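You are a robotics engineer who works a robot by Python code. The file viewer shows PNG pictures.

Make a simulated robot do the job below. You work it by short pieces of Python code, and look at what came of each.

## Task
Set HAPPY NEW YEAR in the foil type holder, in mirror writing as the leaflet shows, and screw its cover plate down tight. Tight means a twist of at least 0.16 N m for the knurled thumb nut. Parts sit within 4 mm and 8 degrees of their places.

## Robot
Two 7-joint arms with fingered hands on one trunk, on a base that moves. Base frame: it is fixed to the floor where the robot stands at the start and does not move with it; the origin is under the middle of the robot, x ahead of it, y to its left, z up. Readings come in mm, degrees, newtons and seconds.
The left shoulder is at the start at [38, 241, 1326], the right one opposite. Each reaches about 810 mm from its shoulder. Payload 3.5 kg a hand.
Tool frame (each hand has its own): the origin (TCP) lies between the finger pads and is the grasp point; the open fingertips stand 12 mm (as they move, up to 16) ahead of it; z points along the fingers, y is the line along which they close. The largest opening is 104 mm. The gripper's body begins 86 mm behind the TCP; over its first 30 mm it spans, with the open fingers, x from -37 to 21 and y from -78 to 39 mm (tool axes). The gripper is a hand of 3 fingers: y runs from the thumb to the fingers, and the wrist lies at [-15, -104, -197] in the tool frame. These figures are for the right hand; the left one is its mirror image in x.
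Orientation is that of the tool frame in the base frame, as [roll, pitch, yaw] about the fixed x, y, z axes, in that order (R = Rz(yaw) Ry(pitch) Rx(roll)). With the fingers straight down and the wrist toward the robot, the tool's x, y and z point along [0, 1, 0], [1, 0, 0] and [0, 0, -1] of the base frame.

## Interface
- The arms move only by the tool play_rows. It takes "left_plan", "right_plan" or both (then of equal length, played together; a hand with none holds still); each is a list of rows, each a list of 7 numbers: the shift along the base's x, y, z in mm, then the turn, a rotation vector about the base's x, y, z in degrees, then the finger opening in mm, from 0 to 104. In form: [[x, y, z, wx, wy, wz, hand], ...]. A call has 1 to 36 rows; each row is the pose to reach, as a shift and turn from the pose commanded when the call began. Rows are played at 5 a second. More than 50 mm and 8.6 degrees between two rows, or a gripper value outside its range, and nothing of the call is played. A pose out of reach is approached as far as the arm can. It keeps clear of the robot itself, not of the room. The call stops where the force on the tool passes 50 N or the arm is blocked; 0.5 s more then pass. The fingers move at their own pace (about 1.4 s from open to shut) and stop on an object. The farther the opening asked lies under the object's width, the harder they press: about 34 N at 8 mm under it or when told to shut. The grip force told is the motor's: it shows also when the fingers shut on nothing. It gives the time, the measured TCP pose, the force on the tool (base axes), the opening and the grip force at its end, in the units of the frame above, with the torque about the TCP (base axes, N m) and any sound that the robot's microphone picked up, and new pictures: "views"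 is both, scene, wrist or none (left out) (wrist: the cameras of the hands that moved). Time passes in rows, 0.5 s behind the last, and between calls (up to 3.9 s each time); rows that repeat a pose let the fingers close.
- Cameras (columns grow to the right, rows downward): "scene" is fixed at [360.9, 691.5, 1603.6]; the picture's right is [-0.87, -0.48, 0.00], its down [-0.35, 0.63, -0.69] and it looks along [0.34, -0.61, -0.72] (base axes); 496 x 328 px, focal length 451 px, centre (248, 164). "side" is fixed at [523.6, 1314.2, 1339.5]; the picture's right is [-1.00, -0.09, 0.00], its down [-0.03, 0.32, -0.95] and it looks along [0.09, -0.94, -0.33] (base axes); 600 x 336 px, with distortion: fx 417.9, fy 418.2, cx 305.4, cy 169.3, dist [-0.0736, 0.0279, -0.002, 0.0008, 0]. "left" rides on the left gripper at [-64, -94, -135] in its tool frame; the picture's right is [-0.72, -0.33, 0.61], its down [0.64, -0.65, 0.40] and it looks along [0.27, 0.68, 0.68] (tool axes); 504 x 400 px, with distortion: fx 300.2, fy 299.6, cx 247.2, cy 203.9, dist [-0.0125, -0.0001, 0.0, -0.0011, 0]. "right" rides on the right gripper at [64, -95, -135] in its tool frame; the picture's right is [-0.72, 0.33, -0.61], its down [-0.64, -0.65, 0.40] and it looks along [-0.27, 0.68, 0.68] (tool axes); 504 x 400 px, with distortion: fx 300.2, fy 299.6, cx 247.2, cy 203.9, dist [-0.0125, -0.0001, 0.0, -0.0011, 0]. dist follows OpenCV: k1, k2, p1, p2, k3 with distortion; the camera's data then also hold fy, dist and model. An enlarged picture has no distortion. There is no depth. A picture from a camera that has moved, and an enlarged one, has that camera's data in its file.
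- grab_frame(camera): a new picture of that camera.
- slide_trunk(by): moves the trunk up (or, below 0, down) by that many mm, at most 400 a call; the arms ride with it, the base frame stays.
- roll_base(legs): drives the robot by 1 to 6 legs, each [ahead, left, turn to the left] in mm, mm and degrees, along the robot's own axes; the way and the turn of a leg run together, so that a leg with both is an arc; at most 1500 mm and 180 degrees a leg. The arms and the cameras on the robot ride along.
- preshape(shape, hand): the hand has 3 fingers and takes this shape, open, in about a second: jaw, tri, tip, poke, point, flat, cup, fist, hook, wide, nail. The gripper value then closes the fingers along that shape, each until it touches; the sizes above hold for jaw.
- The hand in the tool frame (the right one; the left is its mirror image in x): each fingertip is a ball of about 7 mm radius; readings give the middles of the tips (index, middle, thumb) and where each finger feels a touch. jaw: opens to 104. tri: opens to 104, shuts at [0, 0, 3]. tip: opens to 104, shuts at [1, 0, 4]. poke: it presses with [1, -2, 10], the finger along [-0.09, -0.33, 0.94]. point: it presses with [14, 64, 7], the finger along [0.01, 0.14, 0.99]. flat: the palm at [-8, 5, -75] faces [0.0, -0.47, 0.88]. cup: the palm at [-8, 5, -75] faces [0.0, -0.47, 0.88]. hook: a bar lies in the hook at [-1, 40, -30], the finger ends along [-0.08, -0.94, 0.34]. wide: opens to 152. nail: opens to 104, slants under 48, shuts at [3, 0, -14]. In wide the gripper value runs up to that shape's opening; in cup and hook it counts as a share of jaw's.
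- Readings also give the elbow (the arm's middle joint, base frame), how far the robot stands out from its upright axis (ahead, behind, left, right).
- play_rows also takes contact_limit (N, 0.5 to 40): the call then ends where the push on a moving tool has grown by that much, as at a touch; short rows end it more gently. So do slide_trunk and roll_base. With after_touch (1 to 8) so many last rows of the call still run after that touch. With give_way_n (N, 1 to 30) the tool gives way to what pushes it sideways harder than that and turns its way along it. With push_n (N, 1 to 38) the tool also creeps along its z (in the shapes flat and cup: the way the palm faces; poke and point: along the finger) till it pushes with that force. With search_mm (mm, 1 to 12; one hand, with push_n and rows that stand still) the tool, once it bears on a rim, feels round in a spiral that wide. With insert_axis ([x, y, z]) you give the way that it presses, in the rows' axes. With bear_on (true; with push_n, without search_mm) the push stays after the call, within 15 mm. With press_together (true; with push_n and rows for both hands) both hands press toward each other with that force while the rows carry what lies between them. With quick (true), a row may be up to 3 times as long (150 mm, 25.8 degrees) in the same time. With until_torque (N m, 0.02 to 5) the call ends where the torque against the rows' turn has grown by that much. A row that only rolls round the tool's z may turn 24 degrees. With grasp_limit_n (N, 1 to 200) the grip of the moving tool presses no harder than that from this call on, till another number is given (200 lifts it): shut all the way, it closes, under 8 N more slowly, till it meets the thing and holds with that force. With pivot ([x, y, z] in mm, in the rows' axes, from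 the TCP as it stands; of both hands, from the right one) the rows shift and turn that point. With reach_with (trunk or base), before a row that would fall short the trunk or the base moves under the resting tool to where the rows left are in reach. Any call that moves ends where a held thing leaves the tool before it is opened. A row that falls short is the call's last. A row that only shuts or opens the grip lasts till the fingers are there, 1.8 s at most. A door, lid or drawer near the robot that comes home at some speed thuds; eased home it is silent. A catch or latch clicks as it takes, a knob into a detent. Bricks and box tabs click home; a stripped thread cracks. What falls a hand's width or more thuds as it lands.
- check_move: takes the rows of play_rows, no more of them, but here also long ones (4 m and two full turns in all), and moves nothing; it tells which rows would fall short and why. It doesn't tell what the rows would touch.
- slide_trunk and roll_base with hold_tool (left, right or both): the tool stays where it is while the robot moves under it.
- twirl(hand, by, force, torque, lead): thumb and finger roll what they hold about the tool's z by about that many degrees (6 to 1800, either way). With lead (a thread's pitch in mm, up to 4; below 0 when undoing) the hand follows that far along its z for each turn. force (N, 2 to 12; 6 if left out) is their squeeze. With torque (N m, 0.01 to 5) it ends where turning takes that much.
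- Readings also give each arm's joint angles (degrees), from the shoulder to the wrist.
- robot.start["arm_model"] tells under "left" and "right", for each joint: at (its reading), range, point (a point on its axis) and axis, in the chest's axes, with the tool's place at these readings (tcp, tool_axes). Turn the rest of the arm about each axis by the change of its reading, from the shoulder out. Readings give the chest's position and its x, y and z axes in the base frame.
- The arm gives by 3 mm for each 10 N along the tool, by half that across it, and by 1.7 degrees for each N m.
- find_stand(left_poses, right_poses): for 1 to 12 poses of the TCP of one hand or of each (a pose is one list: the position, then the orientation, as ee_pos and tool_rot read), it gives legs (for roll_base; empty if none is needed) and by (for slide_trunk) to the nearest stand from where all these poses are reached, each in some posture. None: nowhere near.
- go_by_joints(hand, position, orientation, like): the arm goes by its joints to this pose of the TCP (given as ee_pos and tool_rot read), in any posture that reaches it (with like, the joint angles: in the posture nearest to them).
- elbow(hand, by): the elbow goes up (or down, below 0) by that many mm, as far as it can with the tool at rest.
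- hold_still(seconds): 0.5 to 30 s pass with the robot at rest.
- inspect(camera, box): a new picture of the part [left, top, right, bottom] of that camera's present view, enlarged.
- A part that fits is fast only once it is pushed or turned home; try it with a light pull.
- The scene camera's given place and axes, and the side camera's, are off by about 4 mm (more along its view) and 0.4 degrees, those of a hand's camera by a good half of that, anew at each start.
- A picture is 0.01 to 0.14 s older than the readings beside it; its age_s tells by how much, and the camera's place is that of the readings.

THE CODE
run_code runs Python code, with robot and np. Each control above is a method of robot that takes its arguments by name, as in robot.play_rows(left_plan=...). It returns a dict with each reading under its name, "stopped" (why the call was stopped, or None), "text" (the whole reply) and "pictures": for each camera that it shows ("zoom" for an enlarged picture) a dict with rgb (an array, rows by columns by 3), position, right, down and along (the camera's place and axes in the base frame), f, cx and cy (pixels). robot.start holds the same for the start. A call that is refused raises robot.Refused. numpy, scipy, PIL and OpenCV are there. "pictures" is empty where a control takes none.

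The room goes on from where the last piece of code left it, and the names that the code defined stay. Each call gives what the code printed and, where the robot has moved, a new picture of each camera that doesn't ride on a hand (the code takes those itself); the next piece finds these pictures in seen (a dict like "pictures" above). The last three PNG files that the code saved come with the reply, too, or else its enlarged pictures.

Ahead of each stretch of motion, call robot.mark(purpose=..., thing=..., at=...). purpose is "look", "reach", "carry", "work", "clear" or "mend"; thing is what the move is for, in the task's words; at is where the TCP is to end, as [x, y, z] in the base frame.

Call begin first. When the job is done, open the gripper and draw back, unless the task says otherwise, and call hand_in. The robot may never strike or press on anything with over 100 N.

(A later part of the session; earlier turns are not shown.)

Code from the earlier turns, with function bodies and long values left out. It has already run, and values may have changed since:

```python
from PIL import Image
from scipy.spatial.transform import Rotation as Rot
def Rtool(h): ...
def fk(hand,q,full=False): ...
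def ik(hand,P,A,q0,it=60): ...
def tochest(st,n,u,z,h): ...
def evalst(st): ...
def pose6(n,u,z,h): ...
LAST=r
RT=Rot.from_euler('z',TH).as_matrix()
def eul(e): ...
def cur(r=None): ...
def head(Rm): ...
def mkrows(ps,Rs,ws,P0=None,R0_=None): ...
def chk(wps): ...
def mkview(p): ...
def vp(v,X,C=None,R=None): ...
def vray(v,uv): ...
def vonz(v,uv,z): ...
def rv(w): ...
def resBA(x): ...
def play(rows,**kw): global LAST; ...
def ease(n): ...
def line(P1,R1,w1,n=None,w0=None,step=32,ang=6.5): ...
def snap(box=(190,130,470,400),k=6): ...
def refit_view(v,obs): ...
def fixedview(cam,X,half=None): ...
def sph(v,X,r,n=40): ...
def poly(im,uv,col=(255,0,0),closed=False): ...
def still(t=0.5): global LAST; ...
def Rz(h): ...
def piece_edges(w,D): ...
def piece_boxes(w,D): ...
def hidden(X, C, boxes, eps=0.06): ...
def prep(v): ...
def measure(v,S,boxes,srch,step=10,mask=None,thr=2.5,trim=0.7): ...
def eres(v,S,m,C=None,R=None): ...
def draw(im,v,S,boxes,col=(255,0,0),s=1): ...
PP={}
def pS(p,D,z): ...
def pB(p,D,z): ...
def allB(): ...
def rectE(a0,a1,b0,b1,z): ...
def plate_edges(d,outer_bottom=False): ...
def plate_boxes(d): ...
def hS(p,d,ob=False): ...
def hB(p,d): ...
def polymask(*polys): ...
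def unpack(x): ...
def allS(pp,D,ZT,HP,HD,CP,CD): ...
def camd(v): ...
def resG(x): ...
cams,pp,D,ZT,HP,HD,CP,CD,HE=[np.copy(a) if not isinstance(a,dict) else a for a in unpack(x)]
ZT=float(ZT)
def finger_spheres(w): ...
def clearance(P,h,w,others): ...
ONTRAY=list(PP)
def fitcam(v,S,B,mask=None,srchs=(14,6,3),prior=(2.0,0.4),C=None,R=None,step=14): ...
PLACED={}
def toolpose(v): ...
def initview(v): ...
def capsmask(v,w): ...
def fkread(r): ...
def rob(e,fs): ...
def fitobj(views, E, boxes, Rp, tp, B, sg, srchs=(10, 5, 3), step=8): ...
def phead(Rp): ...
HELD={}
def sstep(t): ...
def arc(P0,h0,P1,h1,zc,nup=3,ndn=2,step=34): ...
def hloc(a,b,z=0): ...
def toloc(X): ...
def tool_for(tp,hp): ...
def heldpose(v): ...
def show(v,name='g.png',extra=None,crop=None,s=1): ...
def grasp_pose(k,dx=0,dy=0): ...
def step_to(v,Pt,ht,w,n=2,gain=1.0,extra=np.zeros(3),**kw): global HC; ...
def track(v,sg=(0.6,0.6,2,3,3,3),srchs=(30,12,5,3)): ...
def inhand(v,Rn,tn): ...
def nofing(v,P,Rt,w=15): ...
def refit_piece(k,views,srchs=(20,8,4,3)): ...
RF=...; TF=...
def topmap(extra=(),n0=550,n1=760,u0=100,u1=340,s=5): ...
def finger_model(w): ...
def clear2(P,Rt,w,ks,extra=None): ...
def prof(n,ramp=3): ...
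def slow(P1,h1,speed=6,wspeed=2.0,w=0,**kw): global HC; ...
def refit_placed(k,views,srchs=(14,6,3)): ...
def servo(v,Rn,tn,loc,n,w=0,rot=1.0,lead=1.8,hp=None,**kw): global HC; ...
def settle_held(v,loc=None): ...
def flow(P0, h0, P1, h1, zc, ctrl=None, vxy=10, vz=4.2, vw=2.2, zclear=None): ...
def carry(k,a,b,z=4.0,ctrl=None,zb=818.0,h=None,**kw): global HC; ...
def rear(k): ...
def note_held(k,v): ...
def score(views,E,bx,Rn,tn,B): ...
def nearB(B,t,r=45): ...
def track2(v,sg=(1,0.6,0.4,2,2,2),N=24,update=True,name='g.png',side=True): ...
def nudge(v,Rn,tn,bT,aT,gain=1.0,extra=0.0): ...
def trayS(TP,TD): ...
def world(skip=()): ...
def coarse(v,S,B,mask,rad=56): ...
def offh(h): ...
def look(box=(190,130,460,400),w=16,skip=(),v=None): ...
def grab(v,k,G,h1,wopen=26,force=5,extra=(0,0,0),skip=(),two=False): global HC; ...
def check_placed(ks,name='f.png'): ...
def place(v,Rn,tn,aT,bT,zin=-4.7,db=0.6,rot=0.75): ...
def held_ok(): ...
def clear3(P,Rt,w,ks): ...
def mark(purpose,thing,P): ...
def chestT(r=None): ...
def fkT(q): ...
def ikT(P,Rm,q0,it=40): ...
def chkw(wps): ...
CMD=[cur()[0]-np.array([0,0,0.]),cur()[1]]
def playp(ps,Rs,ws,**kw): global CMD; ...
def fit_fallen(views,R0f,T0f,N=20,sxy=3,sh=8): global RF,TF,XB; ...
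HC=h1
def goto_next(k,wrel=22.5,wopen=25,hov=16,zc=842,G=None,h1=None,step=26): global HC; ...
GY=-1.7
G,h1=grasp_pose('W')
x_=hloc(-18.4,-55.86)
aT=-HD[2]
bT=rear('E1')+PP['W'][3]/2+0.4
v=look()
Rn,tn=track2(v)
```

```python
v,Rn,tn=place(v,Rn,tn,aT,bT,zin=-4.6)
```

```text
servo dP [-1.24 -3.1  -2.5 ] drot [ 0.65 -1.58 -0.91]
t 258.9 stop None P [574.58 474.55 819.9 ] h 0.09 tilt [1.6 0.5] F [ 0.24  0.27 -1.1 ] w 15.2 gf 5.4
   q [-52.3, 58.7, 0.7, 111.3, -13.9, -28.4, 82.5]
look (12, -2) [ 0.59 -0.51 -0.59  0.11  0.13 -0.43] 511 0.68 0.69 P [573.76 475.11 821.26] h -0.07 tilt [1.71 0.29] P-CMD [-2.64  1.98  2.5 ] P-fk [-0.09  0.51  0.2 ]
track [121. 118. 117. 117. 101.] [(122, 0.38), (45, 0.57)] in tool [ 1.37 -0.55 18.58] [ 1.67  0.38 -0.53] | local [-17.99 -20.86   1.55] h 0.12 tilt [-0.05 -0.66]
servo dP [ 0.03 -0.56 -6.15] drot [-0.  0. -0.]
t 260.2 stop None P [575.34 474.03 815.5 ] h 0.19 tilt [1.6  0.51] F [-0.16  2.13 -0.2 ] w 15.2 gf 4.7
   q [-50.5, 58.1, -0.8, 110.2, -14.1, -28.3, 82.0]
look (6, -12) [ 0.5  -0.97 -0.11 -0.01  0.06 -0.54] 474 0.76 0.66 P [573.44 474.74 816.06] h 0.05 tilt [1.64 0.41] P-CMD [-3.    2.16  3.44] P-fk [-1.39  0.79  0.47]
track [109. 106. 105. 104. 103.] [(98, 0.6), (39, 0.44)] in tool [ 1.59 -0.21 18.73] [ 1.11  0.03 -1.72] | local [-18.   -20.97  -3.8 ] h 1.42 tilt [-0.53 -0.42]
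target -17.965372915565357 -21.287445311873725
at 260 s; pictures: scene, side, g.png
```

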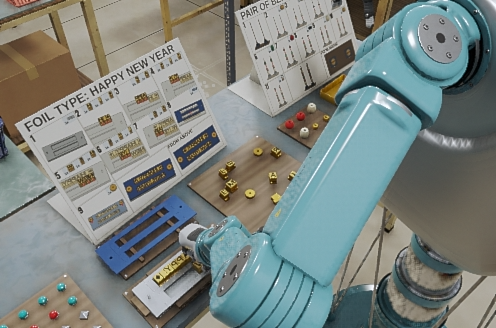

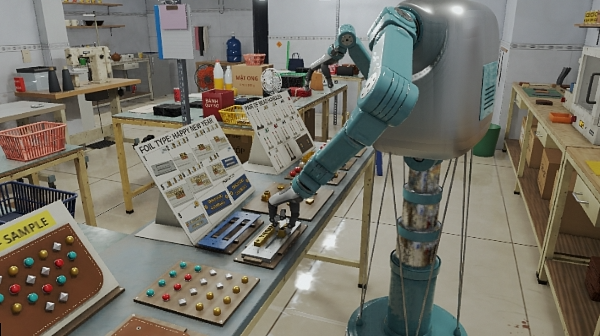

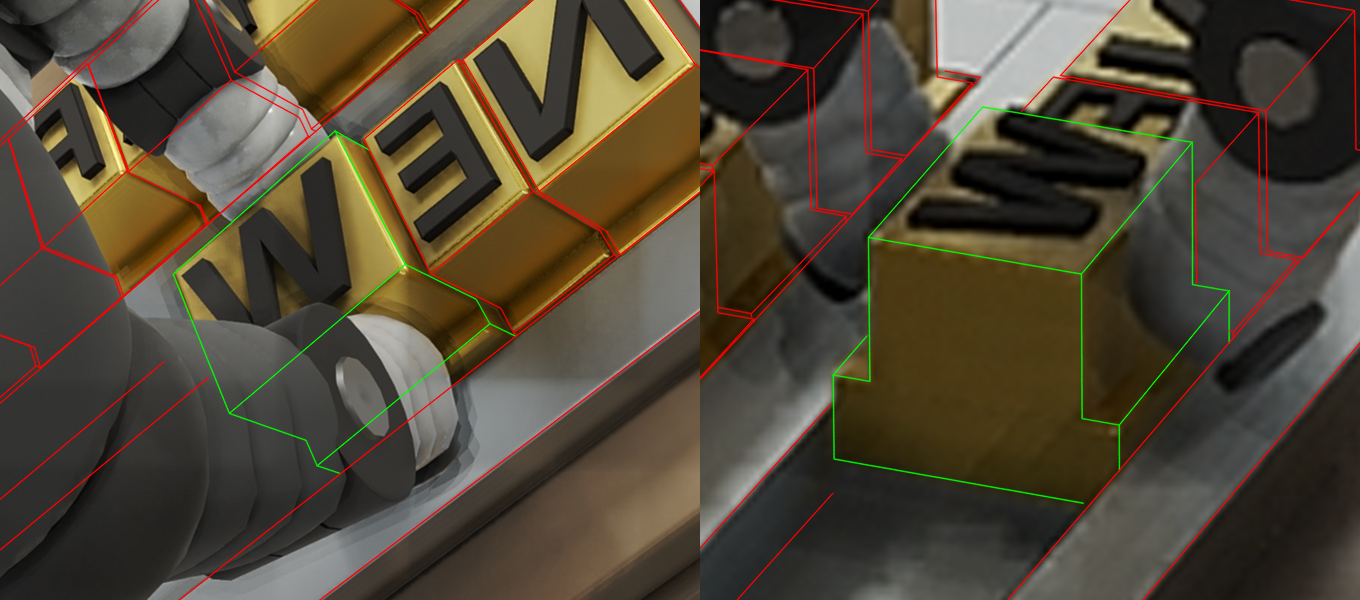

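```python
def Rlean(h,al): return Rtool(h)@rv([0,-al,0])
dirS=RF[:,2]; hS=np.degrees(np.arctan2(dirS[1],dirS[0]))-90; print(hS, Rlean(hS,45)[:,2])
Pp=TF+dirS*14+[0,0,6]
print([ (j['range']) for j in robot.start['arm_model']['left']['joints']] if 'joints' in robot.start['arm_model']['left'] else robot.start['arm_model']['left'])
q0=np.array(LAST['left_joint angles'])
for al in (60,45,30,0,-30,-45,-60):
    txt=robot.check_move(left_plan=mkrows([CMD[0]+[0,0,25],Pp+[0,0,30],Pp],[CMD[1],Rlean(hS,al),Rlean(hS,al)],[26]*3,CMD[0],CMD[1]))['text']
    print(al,txt[:400])
```

```text
-97.96815484880142 [-0.7   0.1  -0.71]
{'at': [-9.05, 34.54, 1.89, 142.75, 23.39, -88.93, 25.78], 'range': [[-66.0, 170.0], [-23.0, 147.0], [-147.0, 147.0], [2.0, 144.0], [-164.0, 164.0], [-115.0, 115.0], [-172.0, 172.0]], 'point': [[20.0, 173.5, 0.0], [20.0, 240.5, 0.0], [8.3, 291.8, -73.6], [9.4, 412.3, -249.3], [92.3, 384.1, -216.4], [225.3, 301.7, -109.7], [260.6, 301.7, -151.9]], 'axis': [[0.0, -1.0, 0.0], [0.9876, 0.0, -0.1573], [0.1296, -0.567, 0.8135], [-0.0565, -0.8233, -0.5649], [-0.7024, 0.4349, -0.5636], [-0.3335, -0.9005, -0.2792], [-0.6418, -0.0001, 0.7668]], 'slides': [False, False, False, False, False, False, False], 'tcp': [339.7, 286.6, -301.4], 'tool_axes': [[-0.0001, 1.0, 0.0], [0.9987, 0.0001, 0.0511], [0.0511, 0.0, -0.9987]]}
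60 left hand would fall short: row 2, 3 (row 2: the arm is stretched; short by 9.0 mm and 4.0 degrees; the last pose is in reach with the trunk moved by -100.0 mm; with reach_with the robot looks for a place from which the rows are in reach)
left fingertips at the last pose, as now bent (base frame): [[618.0, 55.0, 800.0], [678.0, 48.0, 823.0], [631.0, 82.0, 801.0]]
45 every row is in reach
left fingertips at the last pose, as now bent (base frame): [[619.0, 55.0, 799.0], [671.0, 51.0, 836.0], [631.0, 81.0, 800.0]]
30 every row is in reach
left fingertips at the last pose, as now bent (base frame): [[620.0, 55.0, 799.0], [662.0, 55.0, 847.0], [632.0, 81.0, 800.0]]
0 every row is in reach
left fingertips at the last pose, as now bent (base frame): [[622.0, 54.0, 798.0], [637.0, 66.0, 859.0], [633.0, 80.0, 799.0]]
-30 every row is in reach
left fingertips at the last pose, as now bent (base frame): [[623.0, 53.0, 799.0], [609.0, 78.0, 856.0], [634.0, 80.0, 800.0]]
-45 every row is in reach
left fingertips at the last pose, as now bent (base frame): [[624.0, 53.0, 799.0], [597.0, 83.0, 849.0], [635.0, 80.0, 800.0]]
-60 every row is in reach
left fingertips at the last pose, as now bent (base frame): [[625.0, 52.0, 800.0], [587.0, 87.0, 839.0], [635.0, 79.0, 801.0]]
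at 260 s; pictures: scene, side
```

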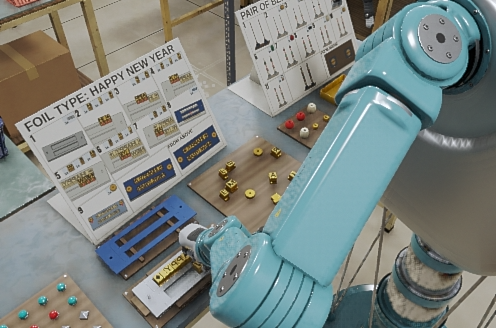

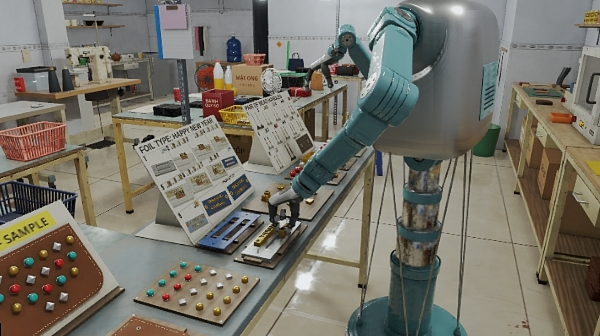

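```python
def tri2(uvs):
    A=[];b=[]
    for cam,uv in uvs:
        p=robot.start['pictures'][cam]; f=p['f']; d=np.array(p['right'])*(uv[0]-p['cx'])/f+np.array(p['down'])*(uv[1]-p['cy'])/f+np.array(p['along']); d/=np.linalg.norm(d)
        M=np.eye(3)-np.outer(d,d); A.append(M); b.append(M@np.array(p['position']))
    return RT.T@np.linalg.lstsq(np.vstack(A),np.hstack(b),rcond=None)[0]
print(tri2([('scene',(176,38)),('side',(216,115))]),tri2([('scene',(12,124)),('side',(135,148))]),tri2([('scene',(97,245)),('side',(194,245))]))
from scipy.spatial.transform import Slerp
def slerp(R0,R1,a): return Rot.from_rotvec(Rot.from_matrix(R1@R0.T).as_rotvec()*a).as_matrix()@R0
q=q0.copy()
P0=CMD[0]+[0,0,25]
for a in np.linspace(0,1,9):
    q,e,m=ikT(P0+(Pp+[0,0,30]-P0)*a,Rlean(hS*a,40*a),q); print(np.round(q),round(e,1),round(m))
for al in range(40,-51,-15):
    q,e,m=ikT(Pp,Rlean(hS,al),q); print(al,np.round(q),round(e,1),round(m),np.round(fkT(q)[2][[3,5]]).tolist())
```

```text
[ 931.1   211.43 1055.12] [ 917.02  612.67 1051.13] [773.84 599.   794.3 ]
[-55.  58.   7. 115.  -3. -30.  72.] 0.0 11
[-54.  64.   3. 112.   3. -18.  65.] 0.0 12
[-45.  73.  -9. 108.   6.  -7.  65.] 0.0 21
[ -4.  81. -54. 104.   6.   4.  67.] 0.0 40
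[ 32.  78. -88.  98. -22.  15.  94.] 0.0 46
[ 39.  71. -89.  91. -37.  29. 106.] 0.0 53
[ 41.  62. -87.  83. -46.  44. 111.] 0.0 60
[ 45.  51. -85.  72. -52.  59. 111.] 0.0 56
[ 49.  38. -86.  59. -55.  73. 109.] 0.0 42
40 [ 46.  33. -85.  48. -56.  75. 103.] 0.0 40 [[557.0, 405.0, 1131.0], [741.0, 313.0, 942.0]]
25 [ 43.  45. -83.  72. -65.  57. 107.] 0.0 58 [[539.0, 464.0, 1149.0], [700.0, 319.0, 973.0]]
10 [ 39.  53. -81.  88. -77.  41. 111.] 0.0 56 [[517.0, 502.0, 1162.0], [653.0, 325.0, 992.0]]
-5 [ 31.  58. -78. 100. -97.  27. 118.] 0.0 44 [[490.0, 527.0, 1166.0], [602.0, 333.0, 998.0]]
-20 [   0.   54.  -46.  106. -122.   27.  116.] 0.0 38 [[409.0, 537.0, 1130.0], [551.0, 340.0, 991.0]]
-35 [ -21.   40.  -23.  107. -124.   24.   91.] 0.0 37 [[317.0, 513.0, 1096.0], [504.0, 346.0, 971.0]]
-50 [ -21.   44.  -34.  103. -101.   -1.   60.] 0.0 41 [[324.0, 526.0, 1108.0], [464.0, 352.0, 939.0]]
at 260 s; pictures: none, as the robot has not moved
```

```python
AL0=42
def Gfall(al,zc=8.6,zp=14.5):
    d=RF[:,2].copy(); d[2]=0; d/=np.linalg.norm(d); h=np.degrees(np.arctan2(d[1],d[0]))-90; Rt=Rlean(h,al)
    c=TF+d*zp; c[2]=ZT+zc
    return c-Rt@np.array([-0.3,GY,3.5]),Rt,h
Gf,Rf_,hS=Gfall(AL0); print(Gf,hS,clear3(Gf,Rf_,28,ONTRAY))
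OFF=np.array([-5.0,1.8,3.3]); settle_held(v)
P0=CMD[0].copy(); Rc=CMD[1]; tilt=Rot.from_matrix(Rc@Rtool(HC).T).as_rotvec()
ps,hs,s=arc(P0+[0,0,4],HC,Gf+[0,0,17]-OFF,hS,842,nup=3,ndn=3,step=15)
Rs=[Rot.from_rotvec(tilt*(1-a)).as_matrix()@Rlean(h,AL0*a) for a,h in zip(s,hs)]; ws=[21 if a<0.05 else 28 for a in s]
ps=[P0+[0,0,4]]+ps; Rs=[Rc]+Rs; ws=[21]+ws
txt=robot.check_move(left_plan=mkrows(ps+[Gf-OFF],Rs+Rs[-1:],ws+ws[-1:],P0,Rc))['text']; print(len(ps),txt[:200])
assert 'every row' in txt
mark('clear','placed type piece',P0+[0,0,12]); r=playp([P0],[Rc],[21])
mark('reach','fallen spacer',Gf); r=playp(ps,Rs,ws); HC=hS
v=look(w=28); show(v,crop=(Gf,500,450)); check_placed(['W'])
```

```text
[592.41 226.77 800.51] -97.96815484880142 {'fallen': (4.4, 3)}
24 every row is in reach
left fingertips at the last pose, as now bent (base frame): [[626.0, 49.0, 796.0], [676.0, 46.0, 835.0], [638.0, 75.0, 797.0]]
t 261.5 stop None P [575.25 472.45 814.8 ] h 0.09 tilt [1.6 0.4] F [-0.39 -0.1   0.  ] w 19.9 gf 0.0
   q [-50.5, 58.0, -0.8, 110.3, -14.0, -28.2, 82.0]
t 266.9 stop None P [596.13 227.04 815.5 ] h -97.67 tilt [-38.08   5.02] F [-0.59  0.25  0.1 ] w 25.9 gf 0.0
   q [46.1, 32.0, -80.4, 46.6, -58.1, 79.6, 106.0]
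Traceback (most recent call last):
  File "code54", line 6, in look
    S,B=world(skip)
        ~~~~~^^^^^^
  File "code53", line 10, in world
    S,B=_world1(skip); T=trayS(TP,TD); T=np.vstack([np.stack([A+(B_-A)*i/4,A+(B_-A)*(i+1)/4])[None] for A,B_ in T for i in range(4)])
        ~~~~~~~^^^^^^
  File "code38", line 3, in world
    S,B=_world0(skip)
        ~~~~~~~^^^^^^
  File "code24", line 33, in world
    S=[pS(PP[k],D,ZT) for k in ks]+[hS(HP,HD)]; B=sum([pB(PP[k],D,ZT) for k in ks],[])+hB(HP,HD)
                                    ~~^^^^^^^
TypeError: 'numpy.float64' object is not callable
at 267 s; pictures: scene, side, 1956_zoom.png, 1957_zoom.png, 1958_zoom.png
```

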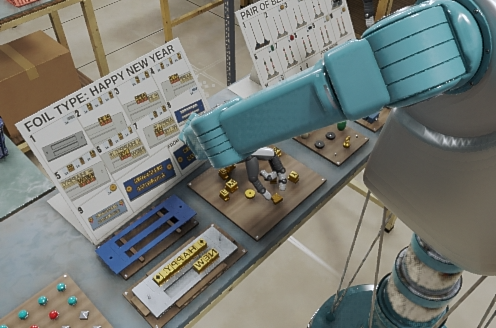

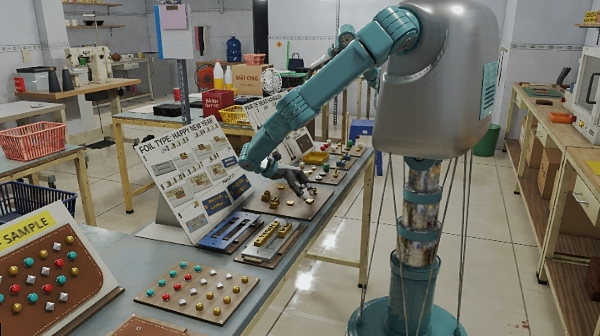

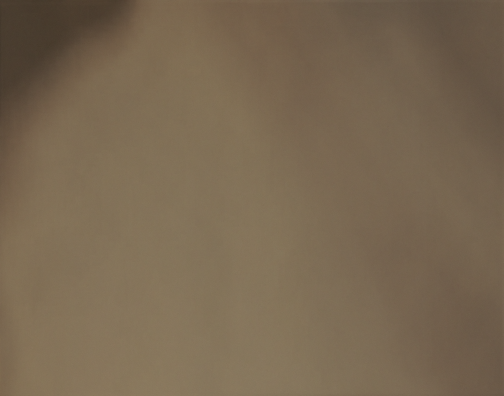

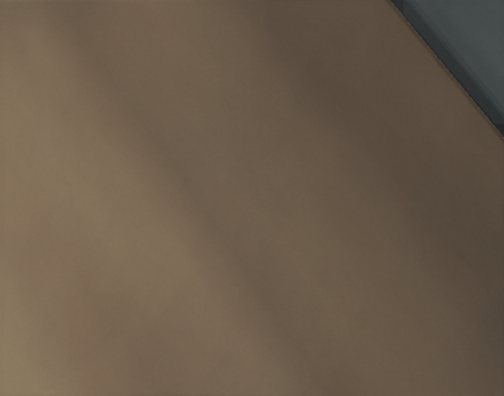

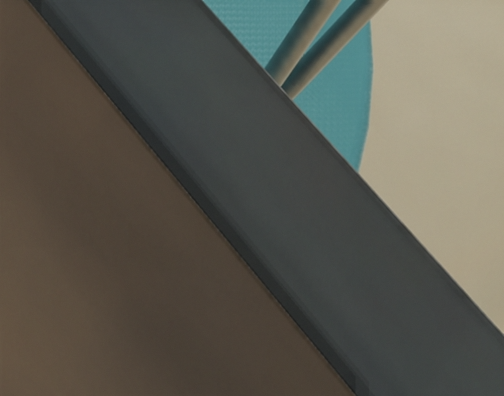

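```python
import linecache,re
hF=float(hS)
def findsrc(pat):
    out=[]
    for k,vv in linecache.cache.items():
        if str(k).startswith('code') and len(vv)>2:
            L=vv[2]
            for i,l in enumerate(L):
                if re.match(pat,l):
                    j=i+1
                    while j<len(L) and L[j].startswith(' '): j+=1
                    out.append((k,''.join(x if x.endswith('\n') else x+'\n' for x in L[i:j])))
    return out
for k,s_ in findsrc(r'def hS\(|hS\s*=\s*lambda'): print(k); print(s_)
alldefs=set()
for k,s_ in findsrc(r'def '): alldefs.add(s_[4:s_.index('(')])
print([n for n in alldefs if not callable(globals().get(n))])
```

```text
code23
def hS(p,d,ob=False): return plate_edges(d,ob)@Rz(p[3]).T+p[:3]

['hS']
at 267 s; pictures: none, as the robot has not moved
```

```python
def hS(p,d,ob=False): return plate_edges(d,ob)@Rz(p[3]).T+p[:3]
v=look(w=28); show(v,crop=(Gf,600,500)); check_placed(['W'])
```

```text
look (-6, -12) [-1.4   2.14  1.01  0.22  0.16 -0.75] 162 0.12 0.98 P [592.   227.22 817.22] h -97.22 tilt [-37.92   4.47] P-CMD [-5.41  2.25  3.02] P-fk [-4.01  0.99  1.59]
placed W d [-0.35 -0.34  0.    0.11 -0.03  0.11] [(43, 0.43), (28, 0.35)] local [-18.32 -21.29  -7.67] h 0.11 edges -32.94 -9.64
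at 267 s; pictures: g.png, f.png
```

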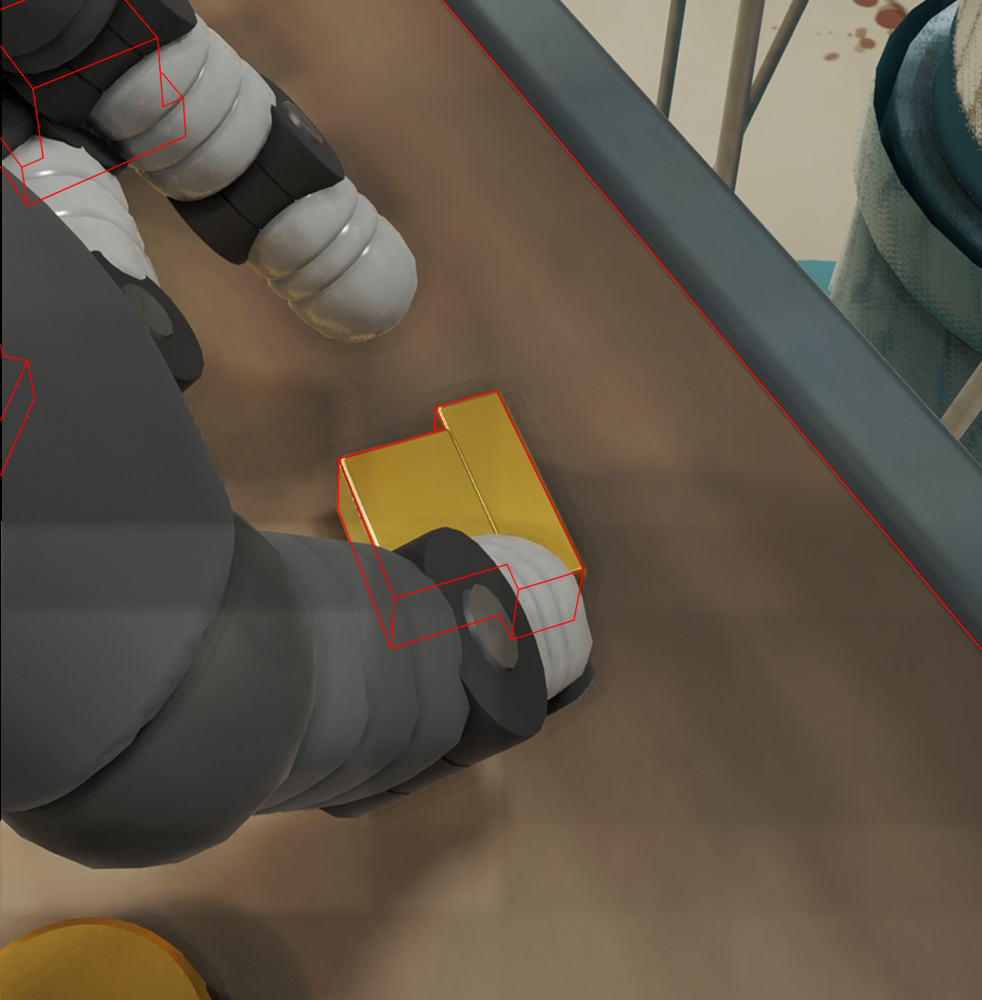

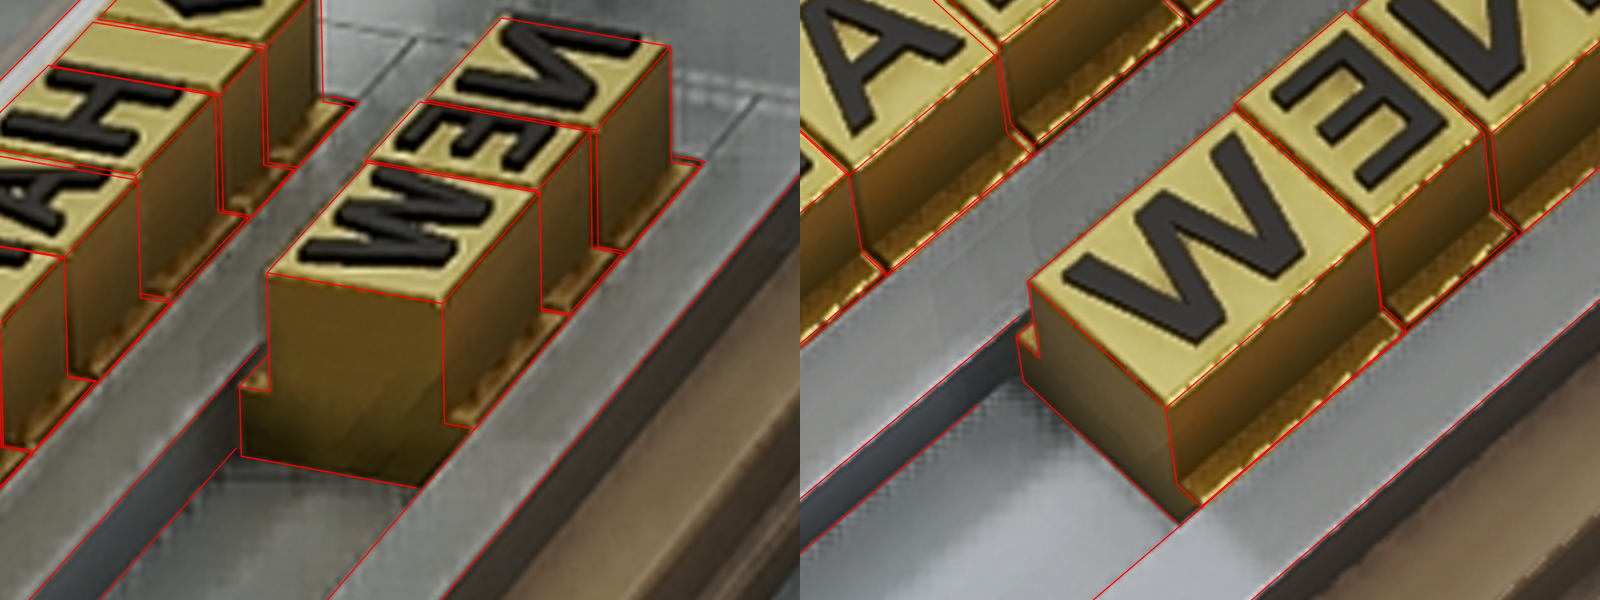

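```python
P,Rt=toolpose(v); dP=Gf-P+np.array([0,0,-1.3]); print(dP)
t=prof(5,2); ps=[CMD[0]+dP*np.array([min(1,a*2),min(1,a*2),a]) for a in t]
r=playp(ps,[CMD[1]]*5,[28]*5,contact_limit=2); print(r['left_fingertips'],r.get('left_touch'))
v=look(w=28); P,Rt=toolpose(v); print(Gf-P,[P+Rt@np.array(x) for x in r['left_fingertips']])
a=show(v,None,crop=(Gf,450,400)); sd=fixedview('side',Gf); b=show(sd,None,crop=(Gf,400,400),s=6); sc_v=fixedview('scene',Gf); c=show(sc_v,'g.png',crop=(Gf,450,400),s=4)
hh=min(a.shape[0],b.shape[0]); Image.fromarray(np.hstack([a[:hh],b[:hh]])).save('f.png')
```

```text
[  0.41  -0.45 -18.02]
t 268.7 stop stopped in row 5 (left hand): the force on the tool changed by as much as was asked; the commanded pose now lies on the row's line, as far along as the tool got P [595.13 225.73 799.9 ] h -97.63 tilt [-38.08   5.05] F [0.34 1.03 0.5 ] w 26.3 gf 0.1
   q [45.4, 28.4, -80.4, 39.7, -58.1, 80.4, 102.6]
[[0.2, 19.4, 4.0], [9.0, -4.5, -47.6], [-0.5, -22.6, 3.3]] [None, None, [5.0, -24.2, 12.0]]
look (0, -10) [-1.11  1.81  0.48  0.16  0.03 -0.78] 204 0.16 0.90 P [591.43 225.38 801.23] h -97.19 tilt [-38.01   4.5 ] P-CMD [-6.39  0.85  2.54] P-fk [-3.49  0.37  1.22]
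[ 0.98  1.4  -0.73] [array([586.49, 206.42, 798.26]), array([630.21, 225.23, 830.61]), array([591.7 , 248.11, 798.95])]
at 269 s; pictures: scene, side, g.png, f.png
```

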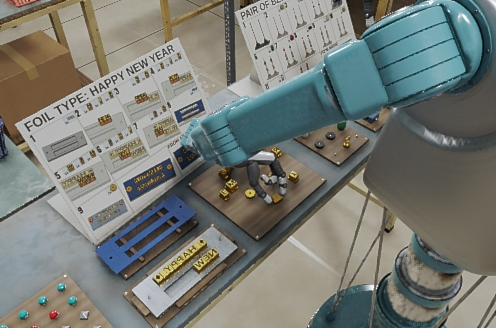

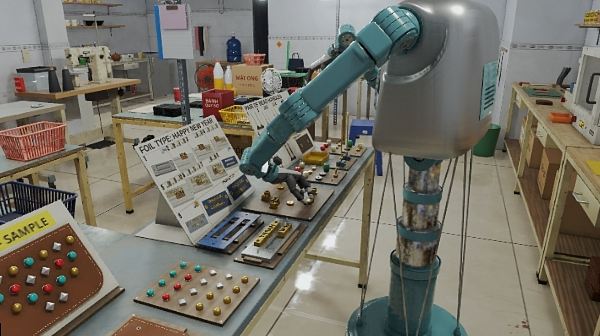

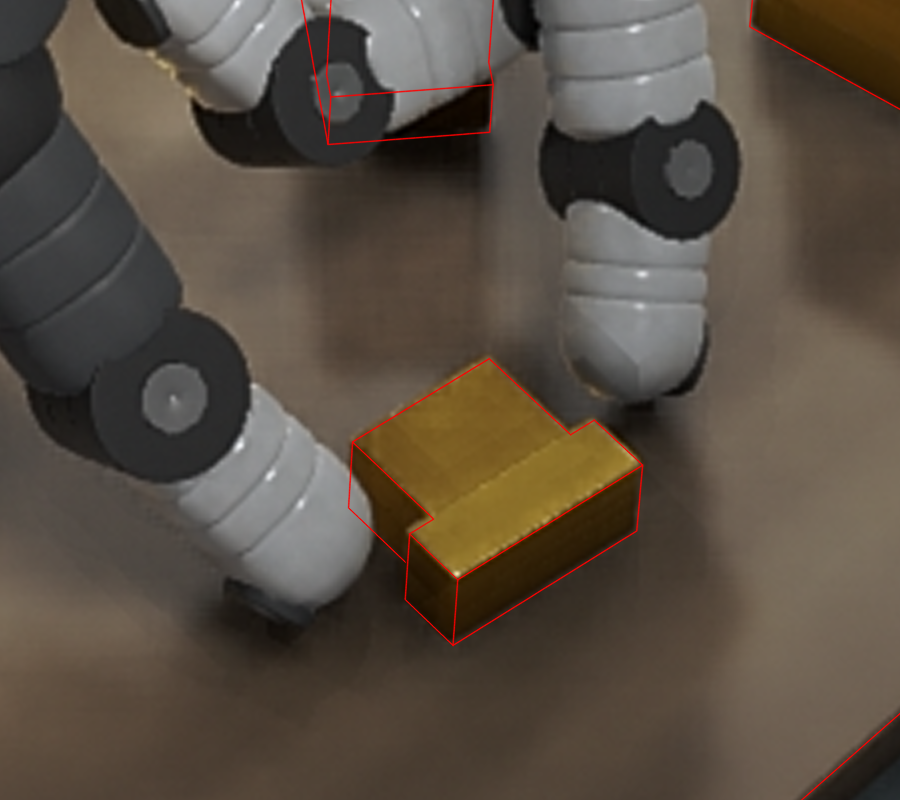

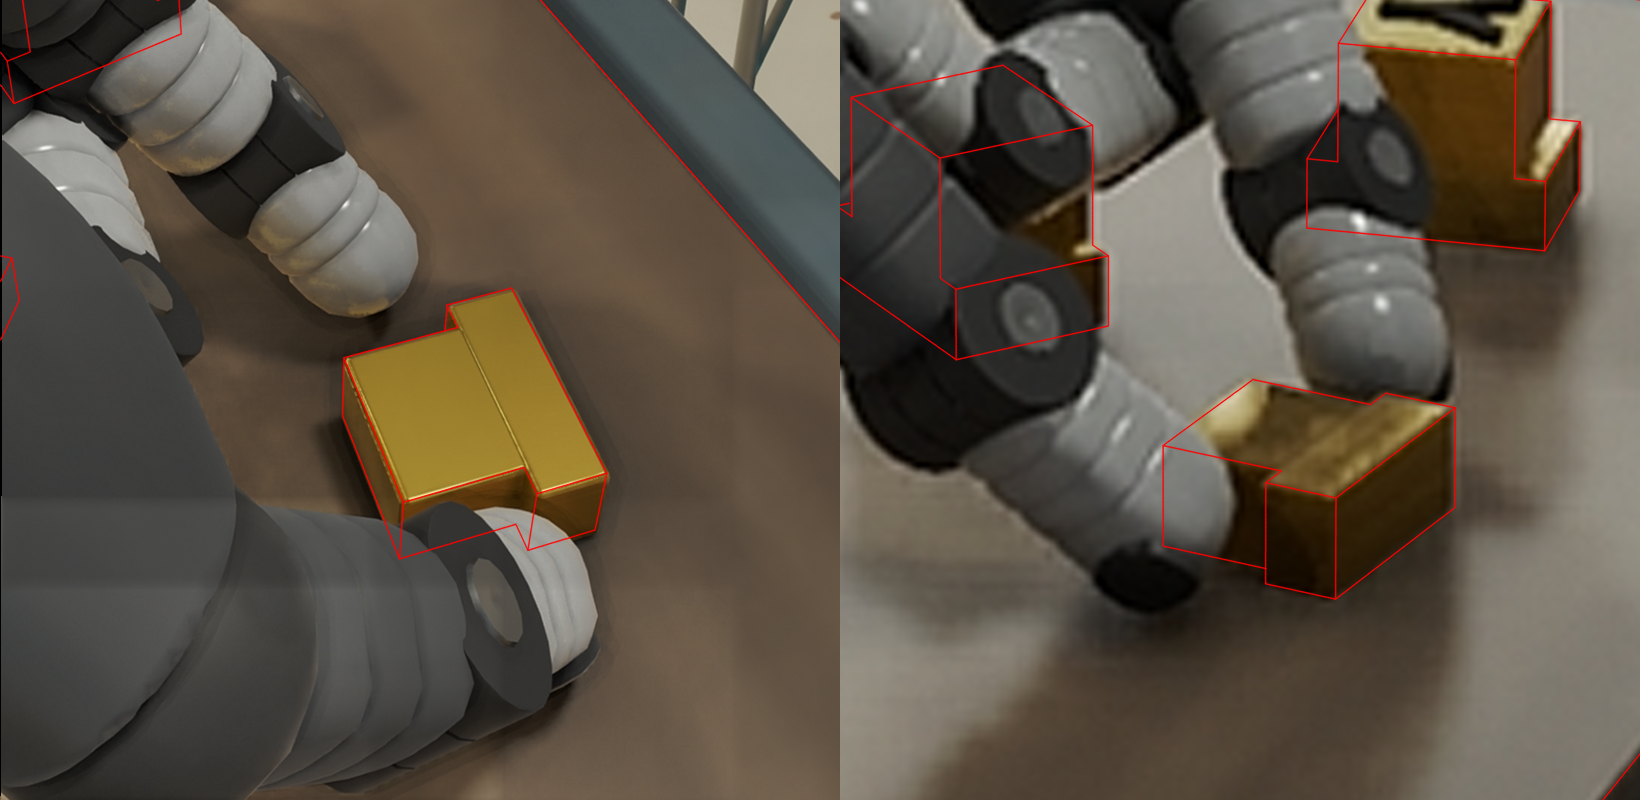

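```python
p=CMD[0]+np.array([0.6,1.0,-0.4])
r=playp([p]*3,[CMD[1]]*3,[28,0,0],grasp_limit_n=4); print(r['left_fingertips'],r.get('left_touch'))
v=look(w=16,skip=['fallen']); P,Rt=toolpose(v); sc_v=fixedview('scene',Gf)
fit_fallen([(v,capsmask(v,16),1),(sc_v,nofing(sc_v,P,Rt),0.6)],RF,TF,N=8,sxy=1,sh=3)
print([RF.T@(P+Rt@np.array(x)-TF) for x in r['left_fingertips']],[RF.T@(P+Rt@np.array(x)-TF) for x in r['left_touch'] if x is not None])
a=show(v,None,crop=(Gf,450,400)); b=show(sc_v,None,crop=(Gf,400,400),s=4)
hh=min(a.shape[0],b.shape[0]); Image.fromarray(np.hstack([a[:hh],b[:hh]])).save('f.png')
```

```text
t 270.1 stop None P [596.35 226.58 800.2 ] h -97.63 tilt [-38.08   5.05] F [ 0.18 -0.26 -0.2 ] w 16.3 gf 2.9
   q [45.5, 28.3, -80.4, 39.3, -58.1, 80.6, 102.3]
[[-0.6, 12.9, 3.5], [9.4, -4.5, -50.4], [0.3, -16.7, 3.2]] [[-1.1, 8.2, 3.4], None, [0.5, -9.8, 2.6]]
look (6, -6) [-0.85  1.29  0.07 -0.04 -0.25 -0.66] 152 0.10 0.97 P [592.33 225.85 801.2 ] h -97.31 tilt [-38.21   4.72] P-CMD [-6.09  0.33  2.91] P-fk [-3.59 -0.13  1.18]
[117. 113. 113. 113. 113.] [576.3  230.89 794.55] top dir -9.903602025726588
[array([-15.23,   4.56,  14.45]), array([ 4.29, 37.76, 57.16]), array([14.38,  4.03, 13.97])] [array([-10.54,   4.94,  13.93]), array([ 7.51,  4.38, 14.84])]
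at 270 s; pictures: scene, side, f.png
```

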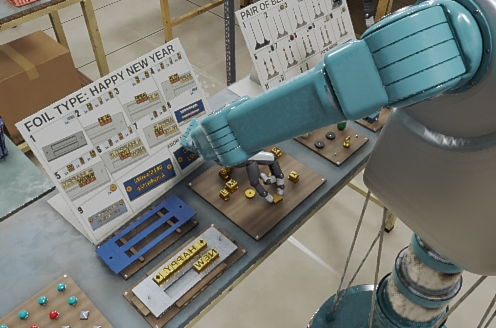

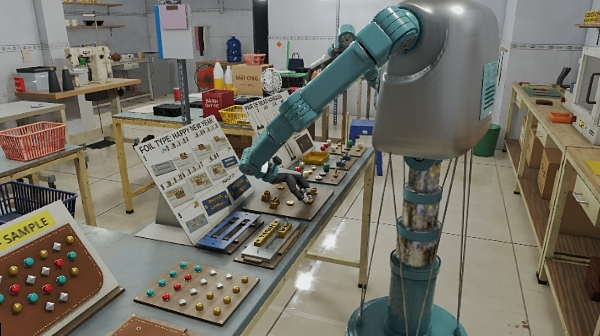

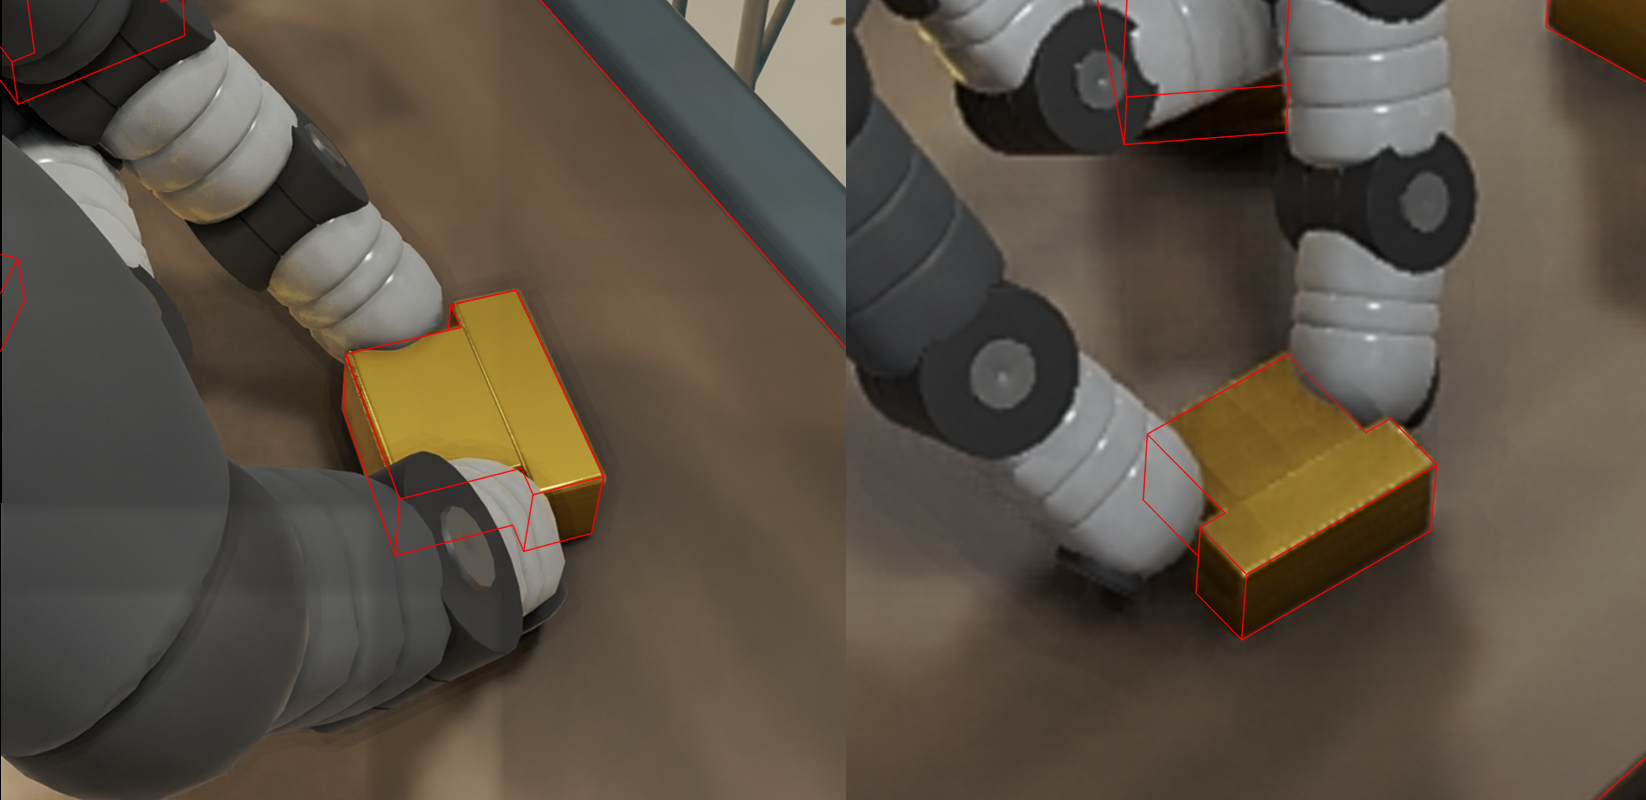

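```python
d=RF[:,2].copy(); d[2]=0; d/=np.linalg.norm(d); ax=np.cross(d,[0,0,1.]); Aedge=TF+RF@np.array([0,-5.,0])
HELD.update(k='S2',R=Rt.T@RF,t=Rt.T@(TF-P))
C0_,R0c=CMD[0].copy(),CMD[1].copy(); th=86*prof(21,3)
ps=[C0_+(Aedge+rv(ax*x)@(P-Aedge)-P)+[0,0,0.5*min(1,x/20)] for x in th]; Rs=[rv(ax*x)@R0c for x in th]
txt=robot.check_move(left_plan=mkrows(ps,Rs,[0]*len(ps),C0_,R0c))['text']; print(txt[:100]); assert 'every row' in txt
mark('work','fallen spacer',ps[-1]+P-C0_)
r=playp(ps,Rs,[0]*len(ps)); print(r['left_fingertips'],r.get('left_touch'))
XB=[]; RF=rv(ax*86)@RF; TF=Aedge+rv(ax*86)@(TF-Aedge)
v=look(w=16); P,Rt=toolpose(v); Rn,tn=heldpose(v); print(tn,np.degrees(Rn[:2,2]))
sc_v=fixedview('scene',tn+[0,0,10]); sd=fixedview('side',tn+[0,0,10])
a=show(v,'g.png',(Rn,tn,10)); b=show(sc_v,None,(Rn,tn,10),crop=(tn+[0,0,10],400,400),s=4); c=show(sd,None,(Rn,tn,10),crop=(tn+[0,0,10],400,400),s=6)
hh=min(c.shape[0],b.shape[0]); Image.fromarray(np.hstack([b[:hh],c[:hh]])).save('f.png')
```

```text
every row is in reach
left fingertips at the last pose, as now bent (base frame): [[607.0, 61.0, 803
t 274.8 stop None P [570.18 231.39 805.6 ] h -99.69 tilt [38.98 -8.39] F [-0.7  -0.09  1.1 ] w 17.1 gf 2.9
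   q [-20.2, 49.5, -36.5, 106.4, -158.5, 1.1, 125.0]
[[-0.8, 14.3, 4.3], [8.9, -3.9, -52.6], [-0.3, -15.7, 2.7]] [[0.5, 8.6, 4.0], None, [-1.0, -8.8, 4.1]]
look (-6, 2) [ 0.53 -0.49 -1.08  0.28  0.01 -0.02] 163 0.20 0.98 P [567.04 230.04 805.87] h -99.76 tilt [39.   -8.49] P-CMD [-4.65 -0.15  1.29] P-fk [-4.28 -1.55  0.45]
[572.91 231.33 788.82] [ 3.72 -0.79]
at 275 s; pictures: scene, side, g.png, f.png
```

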